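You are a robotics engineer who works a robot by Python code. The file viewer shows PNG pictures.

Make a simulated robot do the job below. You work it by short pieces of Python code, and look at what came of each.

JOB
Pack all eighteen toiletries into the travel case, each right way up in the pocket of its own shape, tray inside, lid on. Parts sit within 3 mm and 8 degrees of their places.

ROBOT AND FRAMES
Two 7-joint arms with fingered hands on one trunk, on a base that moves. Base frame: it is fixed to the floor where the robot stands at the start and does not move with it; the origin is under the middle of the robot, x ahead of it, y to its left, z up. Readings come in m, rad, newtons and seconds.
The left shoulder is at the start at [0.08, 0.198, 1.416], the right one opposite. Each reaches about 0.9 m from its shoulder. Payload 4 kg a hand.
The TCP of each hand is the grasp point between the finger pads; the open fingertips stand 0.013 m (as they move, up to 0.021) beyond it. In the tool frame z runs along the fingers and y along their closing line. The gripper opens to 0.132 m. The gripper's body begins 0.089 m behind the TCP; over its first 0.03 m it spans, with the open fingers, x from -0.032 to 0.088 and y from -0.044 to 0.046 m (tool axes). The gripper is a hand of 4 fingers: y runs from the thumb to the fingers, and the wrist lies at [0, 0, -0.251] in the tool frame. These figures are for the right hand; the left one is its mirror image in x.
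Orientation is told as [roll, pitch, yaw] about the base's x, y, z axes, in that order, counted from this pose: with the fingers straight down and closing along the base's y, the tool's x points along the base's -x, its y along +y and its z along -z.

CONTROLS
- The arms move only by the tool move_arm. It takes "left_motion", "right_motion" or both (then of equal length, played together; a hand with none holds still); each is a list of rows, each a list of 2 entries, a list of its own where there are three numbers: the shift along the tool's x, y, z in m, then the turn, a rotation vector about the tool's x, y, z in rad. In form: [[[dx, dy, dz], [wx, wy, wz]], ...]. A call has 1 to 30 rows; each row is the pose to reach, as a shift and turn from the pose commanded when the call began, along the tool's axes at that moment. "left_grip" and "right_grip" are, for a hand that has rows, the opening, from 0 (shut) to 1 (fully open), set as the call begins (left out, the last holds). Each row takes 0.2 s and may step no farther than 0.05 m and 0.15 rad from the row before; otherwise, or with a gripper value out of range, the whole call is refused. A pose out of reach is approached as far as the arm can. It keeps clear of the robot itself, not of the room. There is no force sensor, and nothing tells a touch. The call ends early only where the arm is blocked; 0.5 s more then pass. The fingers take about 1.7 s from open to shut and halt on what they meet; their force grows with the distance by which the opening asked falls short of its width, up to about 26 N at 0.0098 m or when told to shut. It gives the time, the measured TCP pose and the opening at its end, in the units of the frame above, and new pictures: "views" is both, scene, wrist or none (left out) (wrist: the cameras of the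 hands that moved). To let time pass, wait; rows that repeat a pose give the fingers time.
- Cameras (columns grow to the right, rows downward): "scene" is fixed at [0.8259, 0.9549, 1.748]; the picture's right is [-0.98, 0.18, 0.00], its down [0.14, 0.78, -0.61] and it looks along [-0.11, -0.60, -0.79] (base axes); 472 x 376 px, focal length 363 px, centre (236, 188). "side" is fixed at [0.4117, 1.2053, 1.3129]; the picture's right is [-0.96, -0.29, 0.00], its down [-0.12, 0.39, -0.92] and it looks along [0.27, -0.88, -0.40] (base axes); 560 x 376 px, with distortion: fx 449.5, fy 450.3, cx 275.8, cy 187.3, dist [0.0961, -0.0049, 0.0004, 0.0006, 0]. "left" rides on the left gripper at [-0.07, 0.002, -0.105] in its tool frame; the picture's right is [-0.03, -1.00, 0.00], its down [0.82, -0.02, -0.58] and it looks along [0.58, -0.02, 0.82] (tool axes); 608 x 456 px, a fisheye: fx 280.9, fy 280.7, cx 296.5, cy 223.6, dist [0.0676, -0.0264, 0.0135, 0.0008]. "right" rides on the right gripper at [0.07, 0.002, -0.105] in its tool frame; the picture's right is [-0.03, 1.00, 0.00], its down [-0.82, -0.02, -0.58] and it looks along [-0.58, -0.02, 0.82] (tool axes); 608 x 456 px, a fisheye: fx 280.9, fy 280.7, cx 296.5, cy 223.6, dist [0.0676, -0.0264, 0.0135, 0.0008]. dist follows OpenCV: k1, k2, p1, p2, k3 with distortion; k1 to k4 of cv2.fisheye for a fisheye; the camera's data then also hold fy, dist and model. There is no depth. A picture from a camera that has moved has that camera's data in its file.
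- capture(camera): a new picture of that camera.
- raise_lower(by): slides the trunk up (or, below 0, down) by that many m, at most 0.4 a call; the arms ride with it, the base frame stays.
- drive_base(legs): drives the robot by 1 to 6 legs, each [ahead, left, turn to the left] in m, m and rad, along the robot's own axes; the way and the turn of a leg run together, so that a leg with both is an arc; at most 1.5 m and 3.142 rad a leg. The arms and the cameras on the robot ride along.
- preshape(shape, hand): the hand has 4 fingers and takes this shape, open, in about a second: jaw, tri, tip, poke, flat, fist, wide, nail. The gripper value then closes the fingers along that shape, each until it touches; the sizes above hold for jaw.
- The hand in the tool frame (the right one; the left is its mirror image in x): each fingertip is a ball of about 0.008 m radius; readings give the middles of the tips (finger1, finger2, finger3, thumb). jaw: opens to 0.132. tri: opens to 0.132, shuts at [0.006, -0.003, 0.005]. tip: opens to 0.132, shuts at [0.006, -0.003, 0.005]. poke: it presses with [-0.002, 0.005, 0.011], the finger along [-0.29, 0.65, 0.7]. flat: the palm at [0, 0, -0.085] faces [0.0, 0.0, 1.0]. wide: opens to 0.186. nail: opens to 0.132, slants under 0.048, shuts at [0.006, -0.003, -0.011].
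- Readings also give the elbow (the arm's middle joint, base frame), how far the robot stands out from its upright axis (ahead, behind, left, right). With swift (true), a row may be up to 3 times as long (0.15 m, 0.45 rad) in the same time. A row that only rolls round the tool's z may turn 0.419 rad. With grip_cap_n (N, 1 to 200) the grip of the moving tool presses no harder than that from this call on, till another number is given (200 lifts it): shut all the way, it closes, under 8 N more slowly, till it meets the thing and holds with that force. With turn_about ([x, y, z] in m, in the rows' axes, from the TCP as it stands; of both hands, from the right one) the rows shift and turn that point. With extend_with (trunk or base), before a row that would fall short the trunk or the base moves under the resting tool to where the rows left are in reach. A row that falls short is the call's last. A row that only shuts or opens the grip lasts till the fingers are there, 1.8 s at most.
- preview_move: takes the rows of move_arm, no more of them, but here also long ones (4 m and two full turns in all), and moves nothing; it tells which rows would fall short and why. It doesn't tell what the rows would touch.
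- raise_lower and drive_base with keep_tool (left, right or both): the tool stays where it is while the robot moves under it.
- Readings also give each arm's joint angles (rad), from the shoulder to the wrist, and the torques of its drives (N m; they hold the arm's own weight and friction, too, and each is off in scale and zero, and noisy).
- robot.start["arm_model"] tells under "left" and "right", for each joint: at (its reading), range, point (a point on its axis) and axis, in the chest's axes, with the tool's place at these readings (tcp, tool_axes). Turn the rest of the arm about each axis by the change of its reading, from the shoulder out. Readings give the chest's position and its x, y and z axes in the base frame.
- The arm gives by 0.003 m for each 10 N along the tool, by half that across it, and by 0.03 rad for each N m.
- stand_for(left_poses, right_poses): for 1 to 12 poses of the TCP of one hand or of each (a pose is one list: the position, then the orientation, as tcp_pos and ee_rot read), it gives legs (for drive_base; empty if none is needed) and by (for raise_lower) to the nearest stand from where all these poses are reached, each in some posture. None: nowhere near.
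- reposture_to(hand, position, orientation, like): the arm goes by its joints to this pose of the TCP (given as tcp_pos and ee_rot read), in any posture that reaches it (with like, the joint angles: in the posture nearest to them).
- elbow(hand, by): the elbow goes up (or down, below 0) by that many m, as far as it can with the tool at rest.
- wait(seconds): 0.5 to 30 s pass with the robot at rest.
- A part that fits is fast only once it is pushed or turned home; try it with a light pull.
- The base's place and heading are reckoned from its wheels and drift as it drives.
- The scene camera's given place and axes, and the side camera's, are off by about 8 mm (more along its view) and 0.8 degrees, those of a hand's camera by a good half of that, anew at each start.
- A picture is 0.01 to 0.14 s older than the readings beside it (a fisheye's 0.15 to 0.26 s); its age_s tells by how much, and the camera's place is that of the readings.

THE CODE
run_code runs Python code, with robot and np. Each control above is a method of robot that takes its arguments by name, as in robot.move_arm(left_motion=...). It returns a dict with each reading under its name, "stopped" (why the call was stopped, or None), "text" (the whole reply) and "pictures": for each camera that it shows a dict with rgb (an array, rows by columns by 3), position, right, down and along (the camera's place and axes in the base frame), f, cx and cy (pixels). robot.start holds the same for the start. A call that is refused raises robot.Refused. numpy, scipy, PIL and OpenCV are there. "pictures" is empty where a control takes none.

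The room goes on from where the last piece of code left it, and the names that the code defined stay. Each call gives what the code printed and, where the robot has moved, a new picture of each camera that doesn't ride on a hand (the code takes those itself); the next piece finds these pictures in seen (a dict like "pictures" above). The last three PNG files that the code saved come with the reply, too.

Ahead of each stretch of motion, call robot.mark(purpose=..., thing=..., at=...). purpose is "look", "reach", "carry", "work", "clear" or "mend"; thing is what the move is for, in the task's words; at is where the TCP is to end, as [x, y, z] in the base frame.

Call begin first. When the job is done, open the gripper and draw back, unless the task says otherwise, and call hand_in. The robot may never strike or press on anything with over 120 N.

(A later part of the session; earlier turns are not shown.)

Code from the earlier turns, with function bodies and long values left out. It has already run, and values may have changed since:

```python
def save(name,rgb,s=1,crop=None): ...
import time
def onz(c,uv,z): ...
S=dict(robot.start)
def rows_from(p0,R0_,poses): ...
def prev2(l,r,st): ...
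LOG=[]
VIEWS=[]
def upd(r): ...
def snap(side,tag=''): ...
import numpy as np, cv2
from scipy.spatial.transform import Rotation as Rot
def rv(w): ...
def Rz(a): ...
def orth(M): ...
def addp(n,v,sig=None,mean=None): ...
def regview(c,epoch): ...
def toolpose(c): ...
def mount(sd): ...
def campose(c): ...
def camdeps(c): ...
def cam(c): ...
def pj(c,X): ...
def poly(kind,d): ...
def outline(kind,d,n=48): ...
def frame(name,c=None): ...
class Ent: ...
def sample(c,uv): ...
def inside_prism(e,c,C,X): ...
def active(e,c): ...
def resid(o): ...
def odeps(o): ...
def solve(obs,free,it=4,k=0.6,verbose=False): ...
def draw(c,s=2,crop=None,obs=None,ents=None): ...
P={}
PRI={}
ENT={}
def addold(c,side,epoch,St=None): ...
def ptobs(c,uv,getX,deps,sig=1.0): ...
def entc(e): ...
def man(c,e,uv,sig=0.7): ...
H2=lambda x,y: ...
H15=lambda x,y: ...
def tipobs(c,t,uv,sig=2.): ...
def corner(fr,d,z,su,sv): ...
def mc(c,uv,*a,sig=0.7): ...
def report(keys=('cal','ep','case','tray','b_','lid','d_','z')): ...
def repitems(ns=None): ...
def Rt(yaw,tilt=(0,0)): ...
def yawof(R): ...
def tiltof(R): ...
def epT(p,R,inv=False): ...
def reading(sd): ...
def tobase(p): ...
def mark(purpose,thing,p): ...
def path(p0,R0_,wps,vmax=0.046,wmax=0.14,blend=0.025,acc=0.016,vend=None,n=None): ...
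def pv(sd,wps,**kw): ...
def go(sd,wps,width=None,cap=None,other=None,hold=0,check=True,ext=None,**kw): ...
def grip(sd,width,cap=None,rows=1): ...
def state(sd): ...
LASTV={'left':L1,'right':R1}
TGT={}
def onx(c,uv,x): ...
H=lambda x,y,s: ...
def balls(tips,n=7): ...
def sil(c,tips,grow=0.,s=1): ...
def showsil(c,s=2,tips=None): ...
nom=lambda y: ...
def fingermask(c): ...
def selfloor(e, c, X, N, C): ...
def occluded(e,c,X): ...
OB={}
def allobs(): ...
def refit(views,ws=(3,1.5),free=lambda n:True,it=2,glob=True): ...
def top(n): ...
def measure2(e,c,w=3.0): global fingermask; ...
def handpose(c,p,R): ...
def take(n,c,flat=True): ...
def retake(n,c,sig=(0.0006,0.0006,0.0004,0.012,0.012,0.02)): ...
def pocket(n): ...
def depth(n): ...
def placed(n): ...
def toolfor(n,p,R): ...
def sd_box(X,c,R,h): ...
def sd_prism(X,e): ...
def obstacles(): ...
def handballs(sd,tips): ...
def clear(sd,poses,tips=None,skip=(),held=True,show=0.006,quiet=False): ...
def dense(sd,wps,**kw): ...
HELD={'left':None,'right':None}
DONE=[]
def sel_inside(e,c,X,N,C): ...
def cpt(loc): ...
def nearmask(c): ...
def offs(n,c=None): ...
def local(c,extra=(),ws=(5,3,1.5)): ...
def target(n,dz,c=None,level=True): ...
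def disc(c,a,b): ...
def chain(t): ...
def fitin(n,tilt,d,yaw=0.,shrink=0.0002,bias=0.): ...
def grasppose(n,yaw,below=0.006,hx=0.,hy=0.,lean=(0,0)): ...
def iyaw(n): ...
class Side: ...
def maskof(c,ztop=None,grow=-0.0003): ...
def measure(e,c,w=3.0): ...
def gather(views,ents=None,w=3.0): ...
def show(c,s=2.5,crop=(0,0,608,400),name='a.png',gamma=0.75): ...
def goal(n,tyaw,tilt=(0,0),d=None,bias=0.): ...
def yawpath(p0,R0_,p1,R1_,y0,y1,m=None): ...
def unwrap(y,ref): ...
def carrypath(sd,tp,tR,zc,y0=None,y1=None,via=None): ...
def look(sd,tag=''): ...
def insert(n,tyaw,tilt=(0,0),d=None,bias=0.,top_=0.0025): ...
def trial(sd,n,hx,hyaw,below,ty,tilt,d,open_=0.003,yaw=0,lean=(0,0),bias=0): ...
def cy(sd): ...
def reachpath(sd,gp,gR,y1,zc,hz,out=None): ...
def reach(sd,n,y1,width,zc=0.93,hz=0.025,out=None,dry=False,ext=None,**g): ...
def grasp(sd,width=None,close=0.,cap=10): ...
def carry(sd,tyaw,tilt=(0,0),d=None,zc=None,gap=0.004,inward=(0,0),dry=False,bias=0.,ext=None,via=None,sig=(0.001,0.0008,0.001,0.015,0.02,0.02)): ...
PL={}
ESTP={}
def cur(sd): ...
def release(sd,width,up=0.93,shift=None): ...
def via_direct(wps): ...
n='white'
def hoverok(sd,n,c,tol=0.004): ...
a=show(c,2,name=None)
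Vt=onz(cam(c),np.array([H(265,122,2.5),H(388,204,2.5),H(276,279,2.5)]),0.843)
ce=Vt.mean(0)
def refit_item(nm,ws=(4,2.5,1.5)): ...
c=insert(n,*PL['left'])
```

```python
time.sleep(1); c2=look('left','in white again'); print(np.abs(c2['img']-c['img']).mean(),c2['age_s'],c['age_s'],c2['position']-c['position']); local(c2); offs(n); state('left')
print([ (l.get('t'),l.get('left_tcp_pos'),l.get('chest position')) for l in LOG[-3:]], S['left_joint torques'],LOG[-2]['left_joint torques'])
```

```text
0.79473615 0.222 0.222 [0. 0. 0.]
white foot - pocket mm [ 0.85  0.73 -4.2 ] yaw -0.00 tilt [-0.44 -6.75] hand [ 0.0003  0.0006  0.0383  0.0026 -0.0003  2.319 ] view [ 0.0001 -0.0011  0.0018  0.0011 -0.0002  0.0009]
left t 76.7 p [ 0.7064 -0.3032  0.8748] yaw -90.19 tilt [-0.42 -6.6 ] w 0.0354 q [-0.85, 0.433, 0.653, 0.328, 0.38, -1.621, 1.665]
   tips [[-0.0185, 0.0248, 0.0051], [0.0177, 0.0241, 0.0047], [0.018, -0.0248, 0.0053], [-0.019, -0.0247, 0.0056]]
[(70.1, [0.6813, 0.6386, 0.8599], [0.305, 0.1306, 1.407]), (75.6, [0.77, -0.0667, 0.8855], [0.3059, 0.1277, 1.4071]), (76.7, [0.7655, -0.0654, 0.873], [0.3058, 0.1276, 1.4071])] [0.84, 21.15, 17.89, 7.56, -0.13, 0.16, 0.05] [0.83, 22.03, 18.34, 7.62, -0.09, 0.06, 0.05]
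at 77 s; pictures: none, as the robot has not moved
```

```python
# keep the commanded orientation apart from the measured one, so that long rows point true
CMDR={}; CMDN={'left':0,'right':0}
def go(sd,wps,width=None,cap=None,other=None,hold=0,check=True,ext=None,**kw):
    od='left' if sd=='right' else 'right'; st={sd:cur(sd)}; pa={sd:path(*st[sd],wps,**kw)}; wd={sd:width}
    if other:
        st[od]=cur(od); pa[od]=path(*st[od],other[0]); wd[od]=other[1]; n=max(len(v) for v in pa.values())
        for k in pa: pa[k]=pa[k]+[pa[k][-1]]*(n-len(pa[k]))
    hold=hold*2; Rc={}
    for k in pa:
        pa[k]=pa[k]+[pa[k][-1]]*hold; p0,Ra=st[k]; CMDN[k]+=1
        Rc[k]=Ra if k not in CMDR else CMDR[k]@rv(Rot.from_matrix(CMDR[k].T@Ra).as_rotvec()/min(CMDN[k],6))
        if np.linalg.norm(pa[k][-1][0]-p0)<0.06: E=Ra.T@Rc[k]; pa[k]=[(p,R@E) for p,R in pa[k]]
        st[k]=(p0,Rc[k])
    n=len(pa[sd])
    if check and not ext:
        q=int(np.ceil(n/30)); t=robot.preview_move(**{k+'_motion':rows_from(*st[k],pa[k][::-1][::q][::-1]) for k in pa})['text']
        if not t.startswith('every'): raise RuntimeError('preview: '+t[:600])
    nc=int(np.ceil(n/30)); cuts=[int(round(i*n/nc)) for i in range(nc+1)]
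    for a,b in zip(cuts[:-1],cuts[1:]):
        A_={}
        for k in pa:
            A_[k+'_motion']=rows_from(*(st[k] if a==0 else pa[k][a-1]),pa[k][a:b])
            if a==0 and wd[k] is not None: A_[k+'_grip']=float(np.clip(wd[k]/0.132,0,1))
        if cap: A_['grip_cap_n']=cap
        if ext: A_['extend_with']=ext
        r=upd(robot.move_arm(**A_))
        for k in pa: LASTV[k]=None; CMDR[k]=pa[k][b-1][1]
        if ext: LASTV[od]=None
        if r['stopped']:
            for k in pa: CMDR.pop(k); CMDN[k]=0
            raise RuntimeError('stopped: '+str(r['stopped']))
    TGT[sd]=pa[sd][-1]; return r
OB.pop(c2['id']); p0,R0_=cur('left'); p0=p0-[0,0,0.0018]
clear('left',[(p0+[-0.1*z,0,z],R0_) for z in (0,.01,.02,.04)],nom(0.030),held=False,show=0.008)
release('left',0.044); ESTP['left']=(p0,R0_)
n='phex'; out=[(p0+[-0.001,0,0.015],R0_),(p0+[-0.008,0.002,0.06],R0_)]
reach('left',n,iyaw(n)-180,0.044,out=out,dry=True)
c=reach('left',n,iyaw(n)-180,0.044,out=out); show(c); hoverok('left',n,c)
```

```text
clearance mm {'post': 2.9, 'wall_u+': 4.2, 'ledge+': 7.0}
clearance mm {'phex': 3.3}
every row is in reach
clearance mm {'phex': 3.3}
(15460, 0.12379361169815836)
left t 82.7 p [1.0069 0.0864 0.8825] yaw 176.78 tilt [-0.13  0.11] w 0.0432 q [0.127, 0.545, 0.469, 0.447, 0.546, -1.758, -0.895]
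   tips [[-0.0181, 0.0298, 0.0049], [0.0183, 0.0307, 0.0052], [0.0183, -0.0297, 0.0054], [-0.0178, -0.0301, 0.0054]]
phex    [1.0082 0.0862] -5.2 top 0.8591 item [44.8] pocket [48.2] [ 0.0436 -0.0003] sd [0.1]
   top edge points 47 median 0.3
at 83 s; pictures: scene, side, a.png
```

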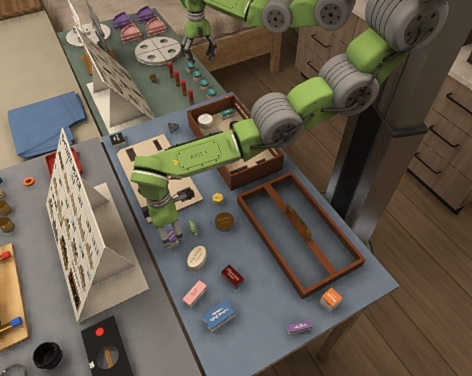

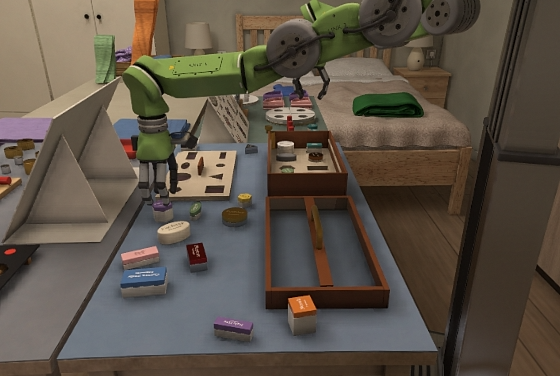

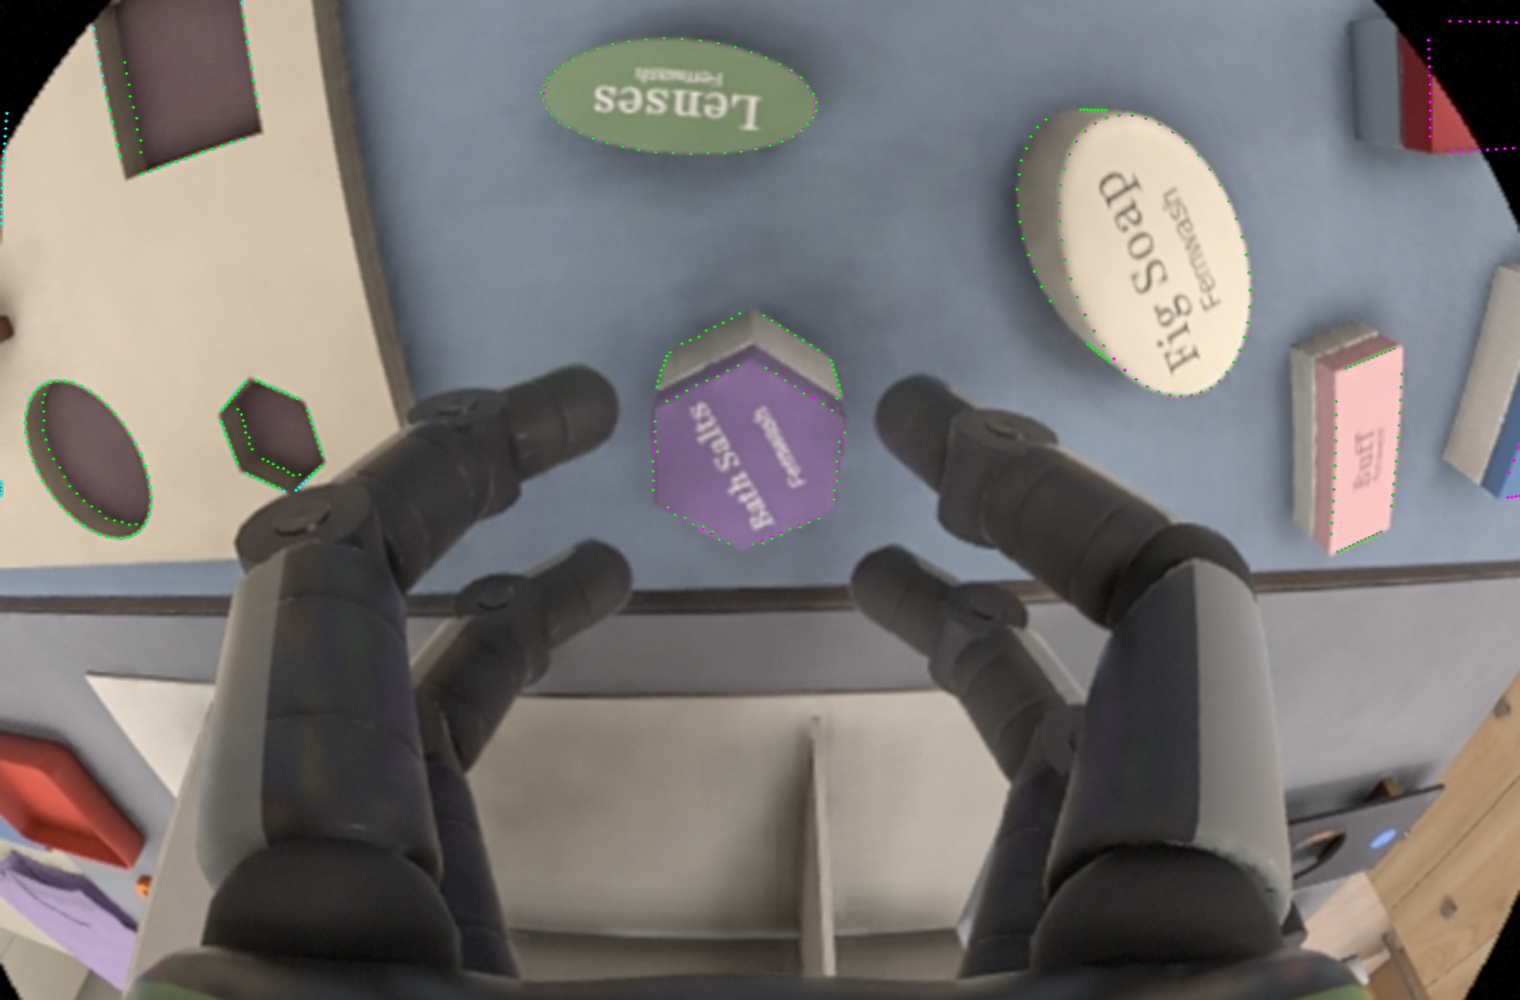

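```python
def graspok(sd):
    n=HELD[sd]; c=LASTV[sd]; hoverok(sd,n,c); q=P[ENT[n].fr]; assert np.hypot(q[3],q[4])<0.06,'tilted'
c=grasp('left',0.046); a=show(c,2,name=None); save('b.png',a); graspok('left')
c=carry('left',-180); show(c); print([(k,P[ENT[k].fr][:3]-pocket(k)[0],np.degrees(P[ENT[k].fr][4:])) for k in DONE])
```

```text
clearance mm {'phex': 3.7}
left t 85.1 p [1.0091 0.0859 0.8581] yaw 174.72 tilt [ 0.   -0.21] w 0.0263 q [0.126, 0.62, 0.346, 0.415, 0.494, -1.644, -0.979]
   tips [[-0.0175, 0.0221, 0.0049], [0.0179, 0.0193, 0.0064], [0.0184, -0.022, 0.006], [-0.0171, -0.0235, 0.0061]]
   aim [1.0082 0.0862 0.8581] -185.2 in hand [-0.0006 -0.0004  0.0358 -0.01   -0.0067  3.166 ]
   top edge points 72 median 0.34
clearance mm {}
clearance mm {}
(16590, 0.1243600414668643)
phex foot - pocket mm [-1.53  2.08  3.81] yaw -0.47 tilt [ 0.4 -0.3] hand [-0.0018 -0.0017  0.0352 -0.0138 -0.0004  3.1611] view [-0.0004  0.0008 -0.0009  0.0011 -0.0007  0.0002]
left t 88.8 p [ 0.7121 -0.1693  0.88  ] yaw 177.82 tilt [-0.39 -0.29] w 0.0243 q [-0.656, -0.175, 1.093, 0.665, 0.616, -1.911, -0.021]
   tips [[-0.0185, 0.02, 0.0041], [0.0181, 0.0136, 0.0053], [0.0185, -0.0166, 0.0059], [-0.0193, -0.0206, 0.0047]]
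[('ground', array([ 0.0003,  0.0001, -0.0116]), array([0.8022, 0.3684])), ('teal', array([-0.001 ,  0.0001, -0.011 ]), array([-0.3657,  0.6319])), ('brown', array([ 0.0001, -0.0002, -0.0114]), array([0.0535, 0.7942])), ('gray', array([-0.0001,  0.001 , -0.0109]), array([0.4043, 0.6505])), ('white', array([ 0.0003, -0.0005, -0.0112]), array([-0.1685,  0.4358]))]
at 89 s; pictures: scene, side, b.png, a.png
```

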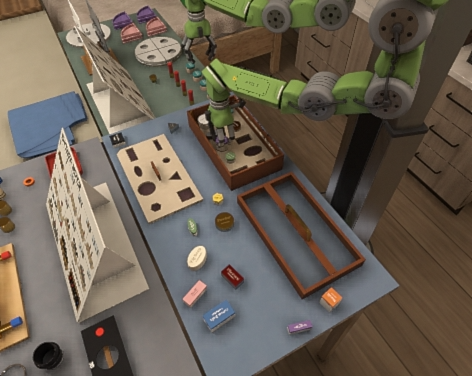

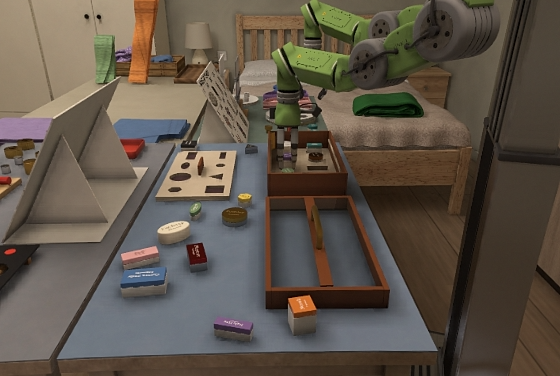

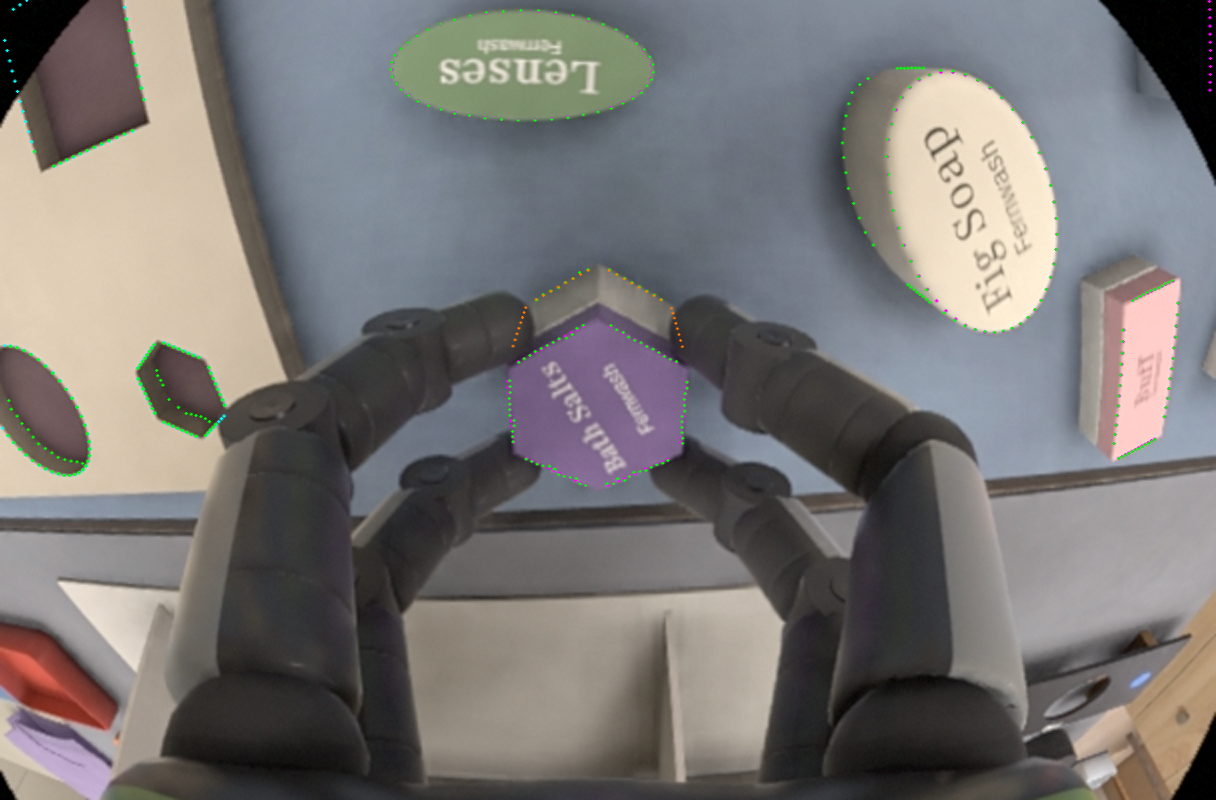

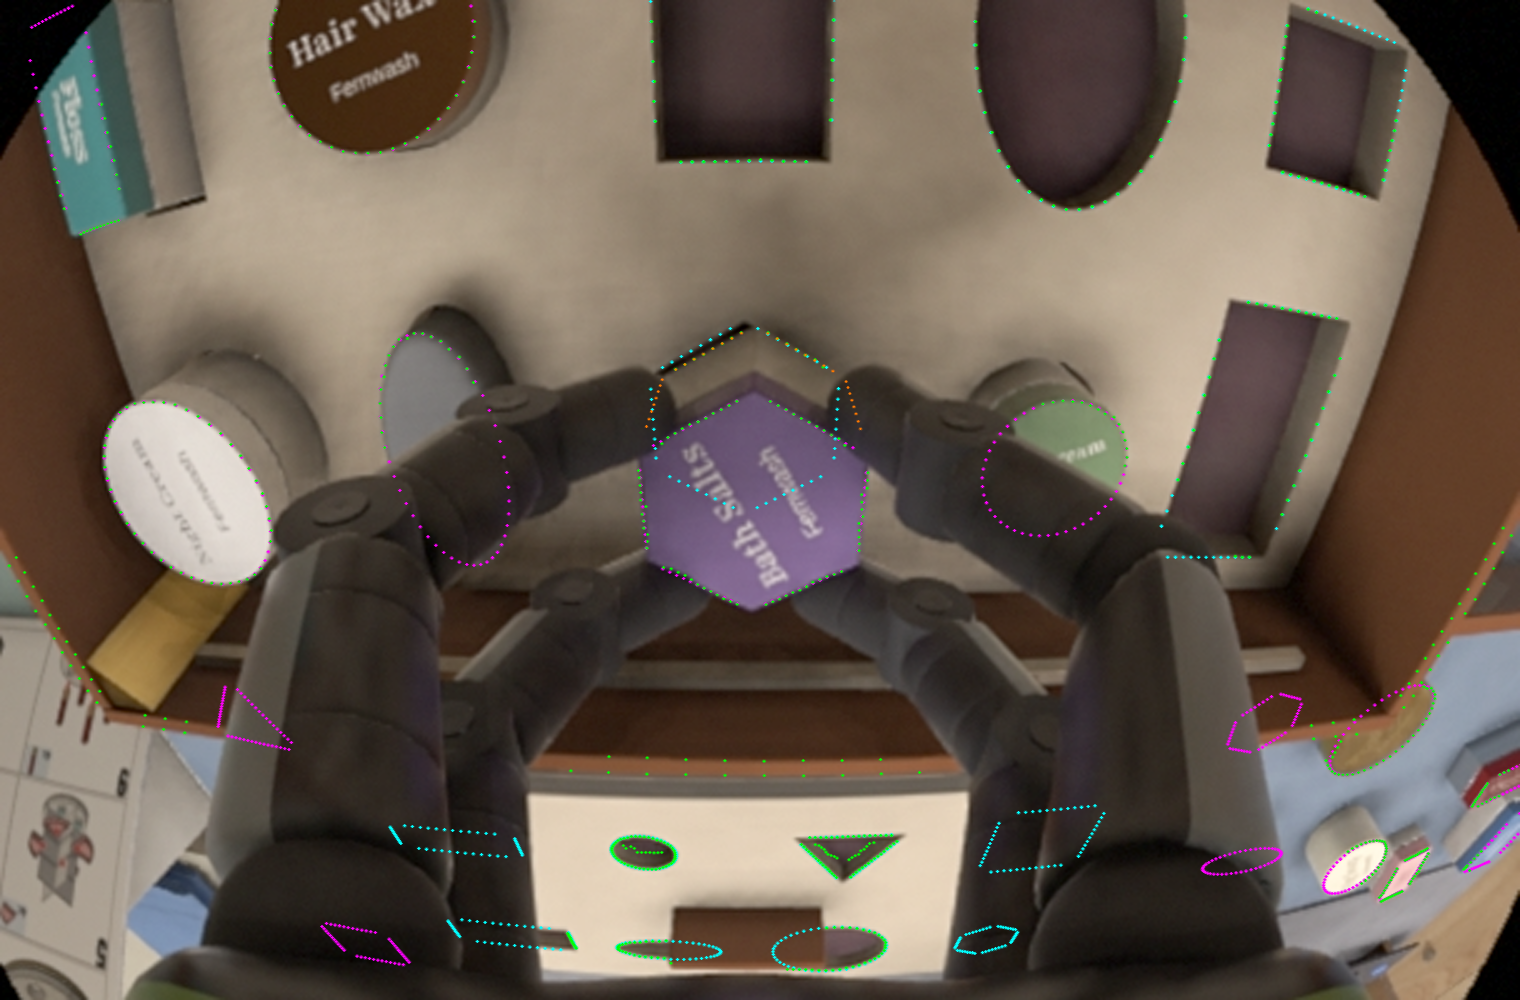

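```python
c=insert(n,*PL['left']); show(c)
```

```text
clearance mm {}
phex foot - pocket mm [ 0.16  0.2  -9.74] yaw 0.03 tilt [-0.33  0.23] hand [-0.002  -0.0017  0.0353 -0.0094 -0.0054  3.1613] view [-0.0002  0.0004  0.0009 -0.0002 -0.0028  0.0002]
left t 90.5 p [ 0.7141 -0.1709  0.8665] yaw 178.31 tilt [-0.88 -0.06] w 0.0243 q [-0.651, -0.148, 1.045, 0.651, 0.599, -1.861, -0.044]
   tips [[-0.0183, 0.019, 0.0036], [0.018, 0.0133, 0.0054], [0.0185, -0.0166, 0.0059], [-0.0201, -0.0211, 0.0052]]
   aim [ 0.7138 -0.1711  0.866 ] 178.29 [-0.79  0.  ] play 1.44
at 91 s; pictures: scene, side, a.png
```

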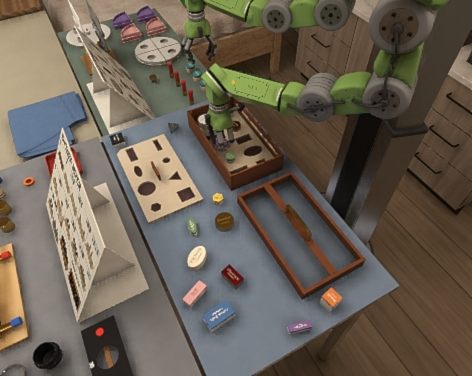

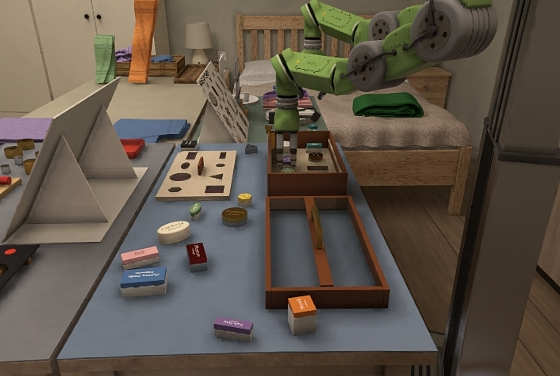

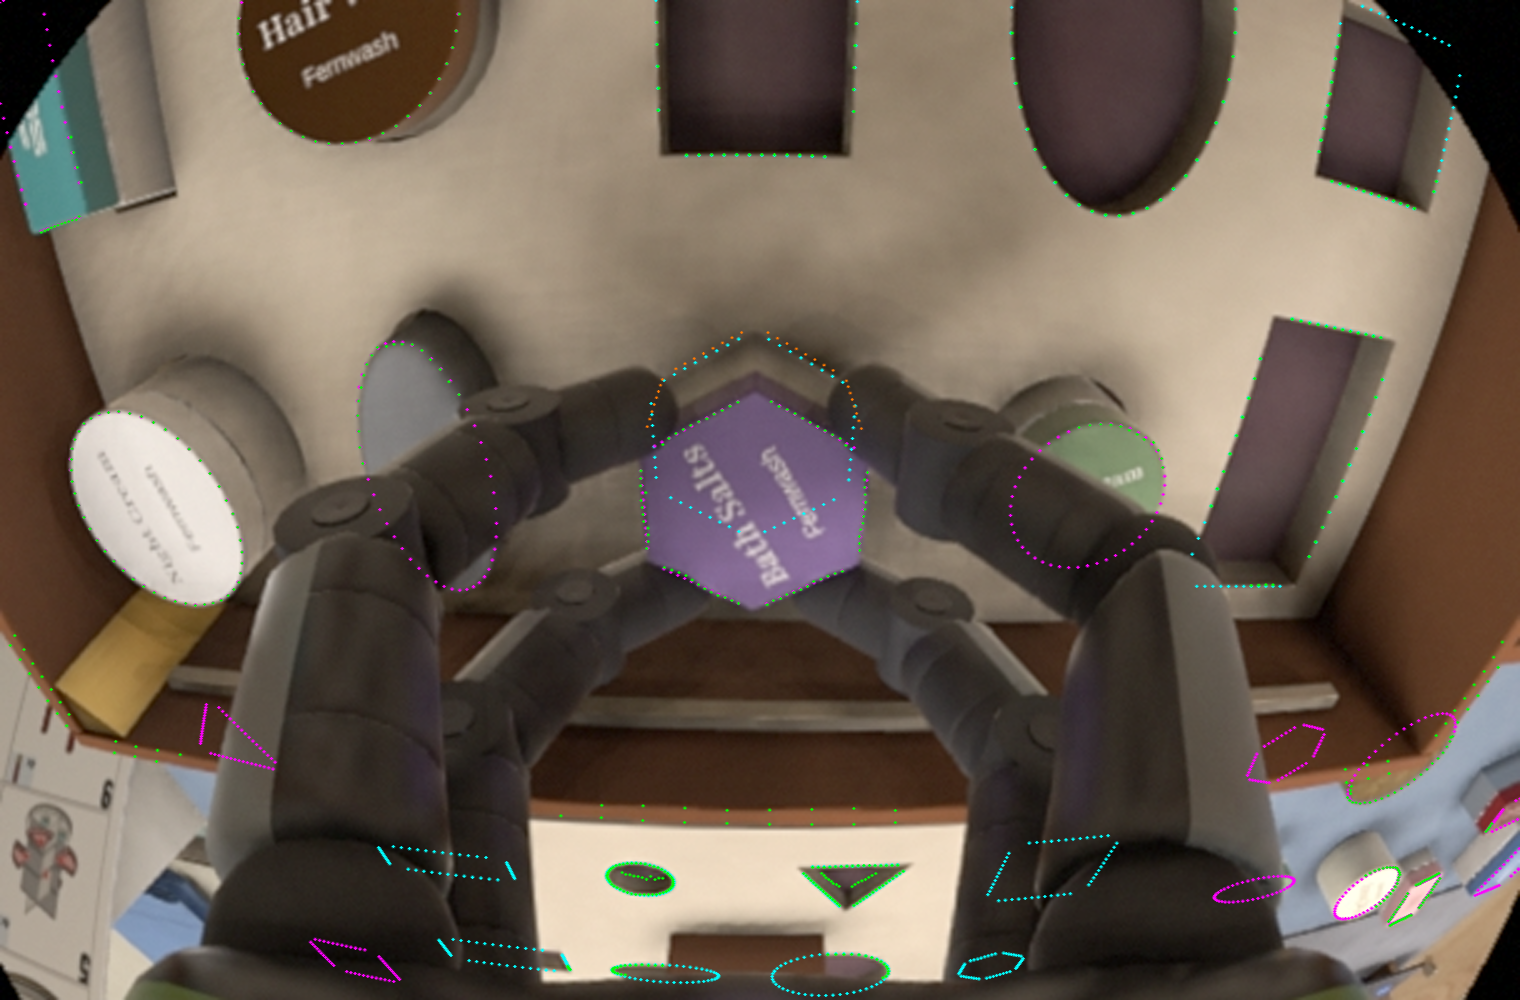

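```python
release('left',0.044)
n='red'; y=iyaw(n)-360; reach('left',n,y,0.044,dry=True)
c=reach('left',n,y,0.044); a=show(c,2,name=None); save('a.png',a); hoverok('left',n,c)
c=grasp('left'); save('a.png',np.vstack([a[:600],show(c,2,name=None)[:600]])); graspok('left')
carry('left',-180,dry=True)
```

```text
clearance mm {'red': 6.3}
every row is in reach
clearance mm {'red': 6.3}
(17482, 0.12369244535815932)
left t 96.3 p [0.9051 0.2742 0.873 ] yaw 105.82 tilt [-0.1  -0.01] w 0.0444 q [0.506, -0.026, 0.785, 0.883, 0.668, -2.011, -2.389]
   tips [[-0.0181, 0.0302, 0.0045], [0.0174, 0.0302, 0.0051], [0.018, -0.0298, 0.0052], [-0.0184, -0.0296, 0.0055]]
red     [0.9051 0.2737] 105.6 top 0.8490 item [56.5 31.3] pocket [59.8 34. ] [-0.0437 -0.0001] sd [0.1 0.1]
   top edge points 48 median 0.14
clearance mm {}
left t 98.6 p [0.9041 0.273  0.848 ] yaw 105.83 tilt [-0.09 -0.06] w 0.0288 q [0.506, 0.002, 0.716, 0.86, 0.623, -1.92, -2.435]
   tips [[-0.0177, 0.0225, 0.0047], [0.0186, 0.0211, 0.0042], [0.0173, -0.0222, 0.0054], [-0.0188, -0.0206, 0.0052]]
   aim [0.9051 0.2737 0.848 ] -254.4 in hand [-0.0007  0.0004  0.026  -0.001  -0.0112  0.0125]
   top edge points 72 median 0.17
clearance mm {}
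clearance mm {'insert': 2.4}
every row is in reach 0.001325011530214422
at 99 s; pictures: scene, side, a.png
```

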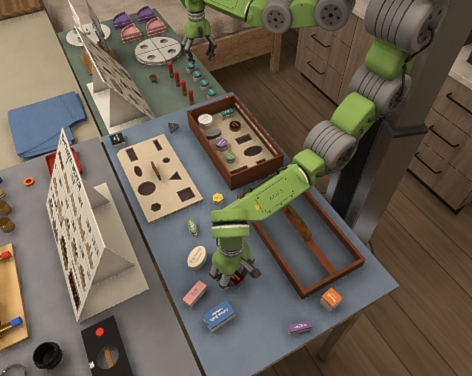

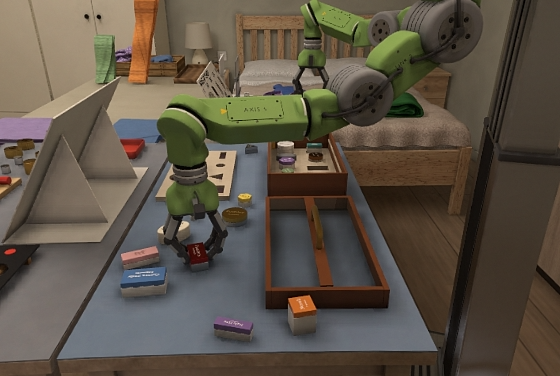

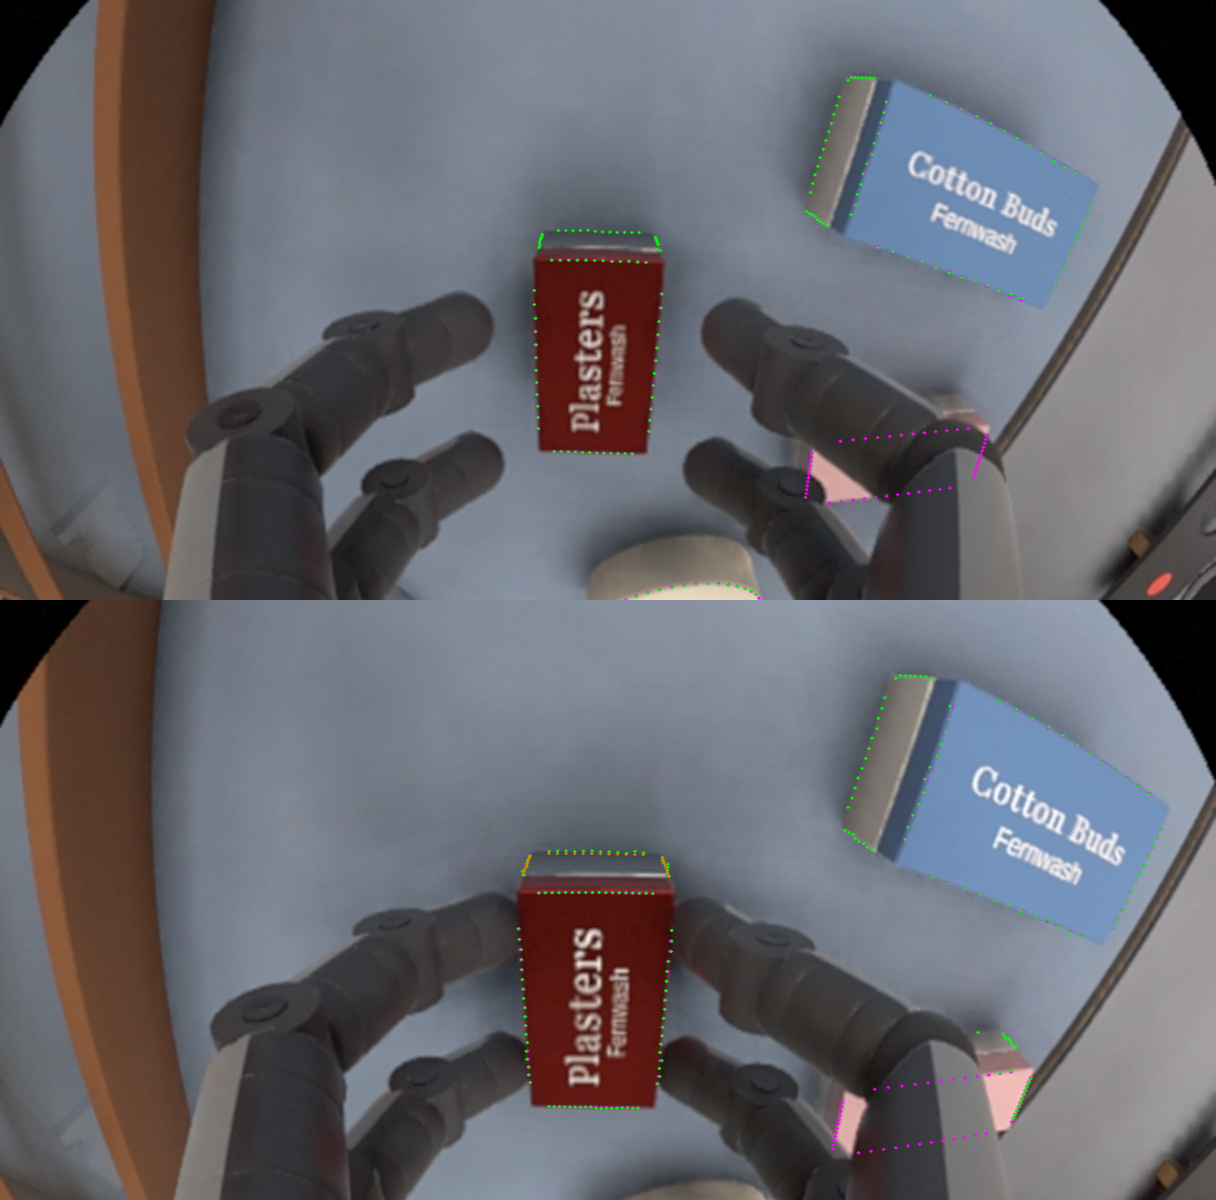

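```python
c=carry('left',-180,d=0.0095); show(c)
```

```text
clearance mm {}
clearance mm {'insert': 3.0}
(18203, 0.12483530855004452)
red foot - pocket mm [0.98 0.39 4.43] yaw 0.59 tilt [ 0.45 -1.56] hand [-0.0004  0.0002  0.0248 -0.0051  0.0173  0.0213] view [ 0.0013 -0.0005 -0.0002  0.0003  0.0003  0.0008]
left t 102.9 p [ 0.6256 -0.1685  0.8702] yaw 178.78 tilt [ 0.18 -0.56] w 0.0283 q [-0.846, -0.386, 1.218, 0.73, 0.597, -1.895, 0.178]
   tips [[-0.0177, 0.0225, 0.0047], [0.0186, 0.0211, 0.0042], [0.0173, -0.0211, 0.0037], [-0.0188, -0.0206, 0.0052]]
at 103 s; pictures: scene, side, a.png
```

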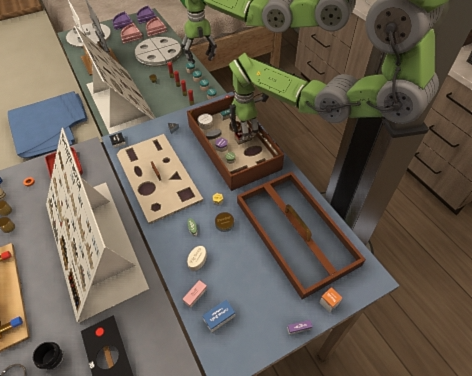

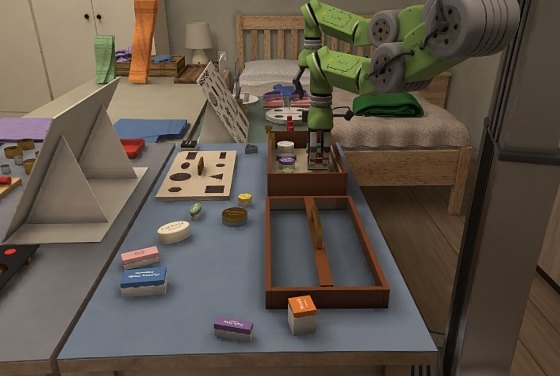

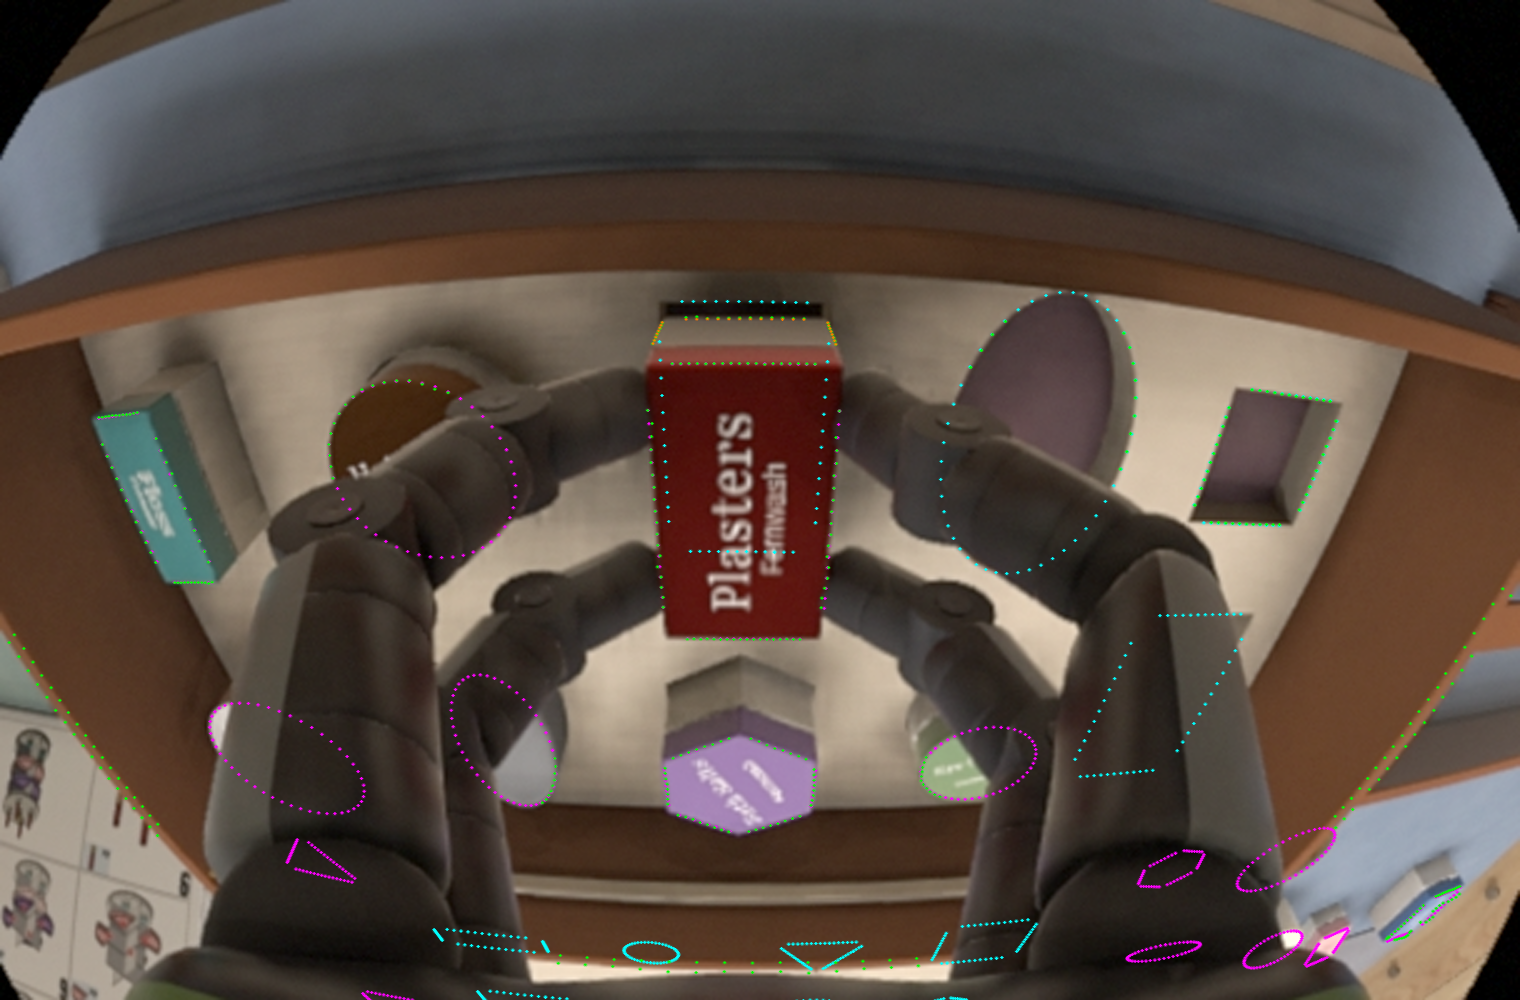

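```python
def inok(sd,dmin=0.005):
    n=HELD[sd]; p,R=frame(ENT[n].fr,LASTV[sd]); d=p-pocket(n)[0]; assert d[2]<-dmin and np.hypot(d[0],d[1])<0.0022,'not in'; hoverok(sd,n,LASTV[sd])
c=insert(n,*PL['left']); a=show(c,2,name=None); save('a.png',a); inok('left')
release('left',0.038)
n='soap'; y=iyaw(n)-180; p0,R0_=cur('left'); clear('left',[(p0+[0,0,z],R0_) for z in (0,.005,.01,.02)],nom(0.008+0.025),held=False,show=0.008)
c=reach('left',n,y,0.050,below=0.0055); save('a.png',np.vstack([a[:600],show(c,2,name=None)[:600]])); hoverok('left',n,c)
```

```text
clearance mm {'insert': 2.3}
red foot - pocket mm [  0.54  -0.06 -10.07] yaw 0.08 tilt [-0.26 -0.76] hand [ 0.0002  0.0002  0.0253 -0.0045  0.029   0.0216] view [ 0.0003  0.0001 -0.0007  0.0005  0.0001  0.0003]
left t 104.8 p [ 0.6253 -0.1686  0.8562] yaw 178.24 tilt [-0.47  0.91] w 0.0283 q [-0.829, -0.361, 1.178, 0.716, 0.606, -1.852, 0.129]
   tips [[-0.0177, 0.0225, 0.0047], [0.0186, 0.0211, 0.0042], [0.0173, -0.0211, 0.0037], [-0.0188, -0.0206, 0.0052]]
   aim [ 0.6253 -0.1687  0.8562] 178.18 [-0.26  1.  ] play 1.38
   top edge points 72 median 0.1
clearance mm {'insert': 1.7, 'brown': 5.8}
clearance mm {'soap': 6.1}
(18706, 0.12527552453712518)
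left t 110.1 p [0.9667 0.1785 0.8734] yaw -144.58 tilt [-0.34  0.07] w 0.0496 q [0.293, 0.201, 0.831, 0.471, 0.574, -1.817, -0.36]
   tips [[-0.0184, 0.0325, 0.0043], [0.0175, 0.0331, 0.0057], [0.0176, -0.033, 0.0047], [-0.0193, -0.0331, 0.0047]]
soap    [0.966  0.1773] 35.8 top 0.8482 item [69.  42.6] pocket [71.6 45.9] [-0.0438  0.0668] sd [0.1 0.1]
   top edge points 45 median 0.16
at 110 s; pictures: scene, side, a.png
```

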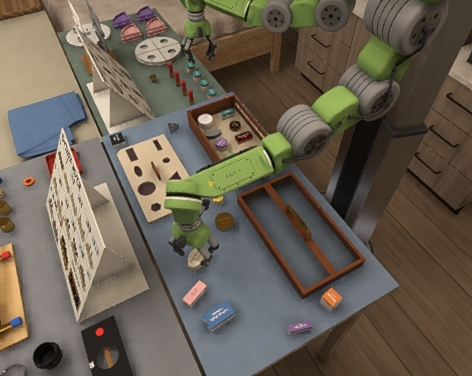

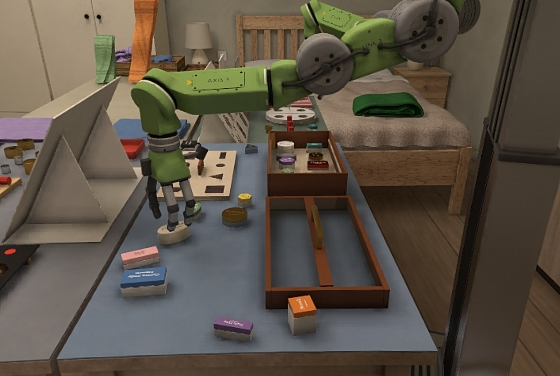

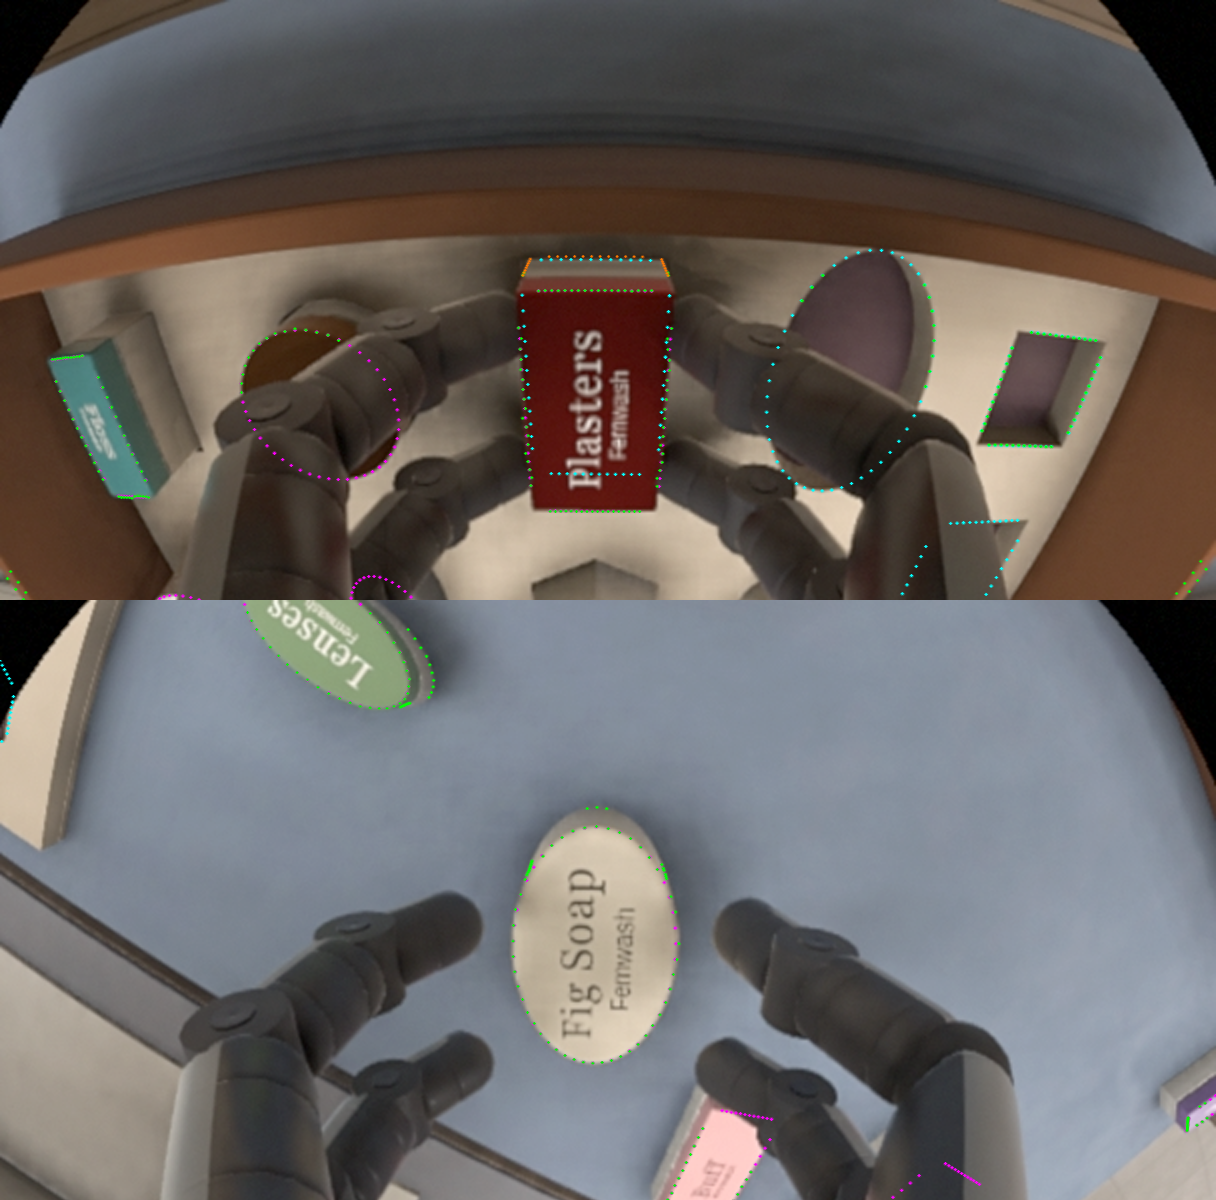

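```python
c=grasp('left'); save('b.png',show(c,2,name=None)); graspok('left')
carry('left',-180,d=0.009,dry=True)
c=carry('left',-180,d=0.009,inward=(0.004,0)); show(c)
```

```text
clearance mm {}
left t 112.4 p [0.9653 0.1775 0.8472] yaw -144.04 tilt [ 0.16 -0.15] w 0.033 q [0.288, 0.236, 0.744, 0.459, 0.524, -1.724, -0.387]
   tips [[-0.0188, 0.0236, 0.0057], [0.018, 0.0241, 0.0051], [0.018, -0.0248, 0.0054], [-0.019, -0.024, 0.0051]]
   aim [0.966  0.1773 0.8477] -144.2 in hand [ 0.0003  0.0002  0.0251 -0.0029 -0.0062  3.1446]
   top edge points 71 median 0.21
clearance mm {}
clearance mm {'insert': 2.3}
every row is in reach 0.0012870495307895219
clearance mm {}
clearance mm {'insert': 2.3}
(19256, 0.12621556745645054)
soap foot - pocket mm [0.96 0.14 3.11] yaw 0.77 tilt [ 0.35 -0.15] hand [ 0.001  -0.0003  0.0254 -0.0018 -0.0066  3.1541] view [-0.0005  0.001  -0.0012  0.001   0.0005 -0.0003]
left t 116.4 p [ 0.6249 -0.1022  0.8695] yaw 179.46 tilt [ 0.24 -0.53] w 0.0327 q [-0.768, -0.675, 1.337, 0.895, 0.593, -1.887, 0.108]
   tips [[-0.0188, 0.0236, 0.0057], [0.018, 0.0241, 0.0051], [0.018, -0.0248, 0.0054], [-0.019, -0.024, 0.0051]]
at 116 s; pictures: scene, side, b.png, a.png
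```

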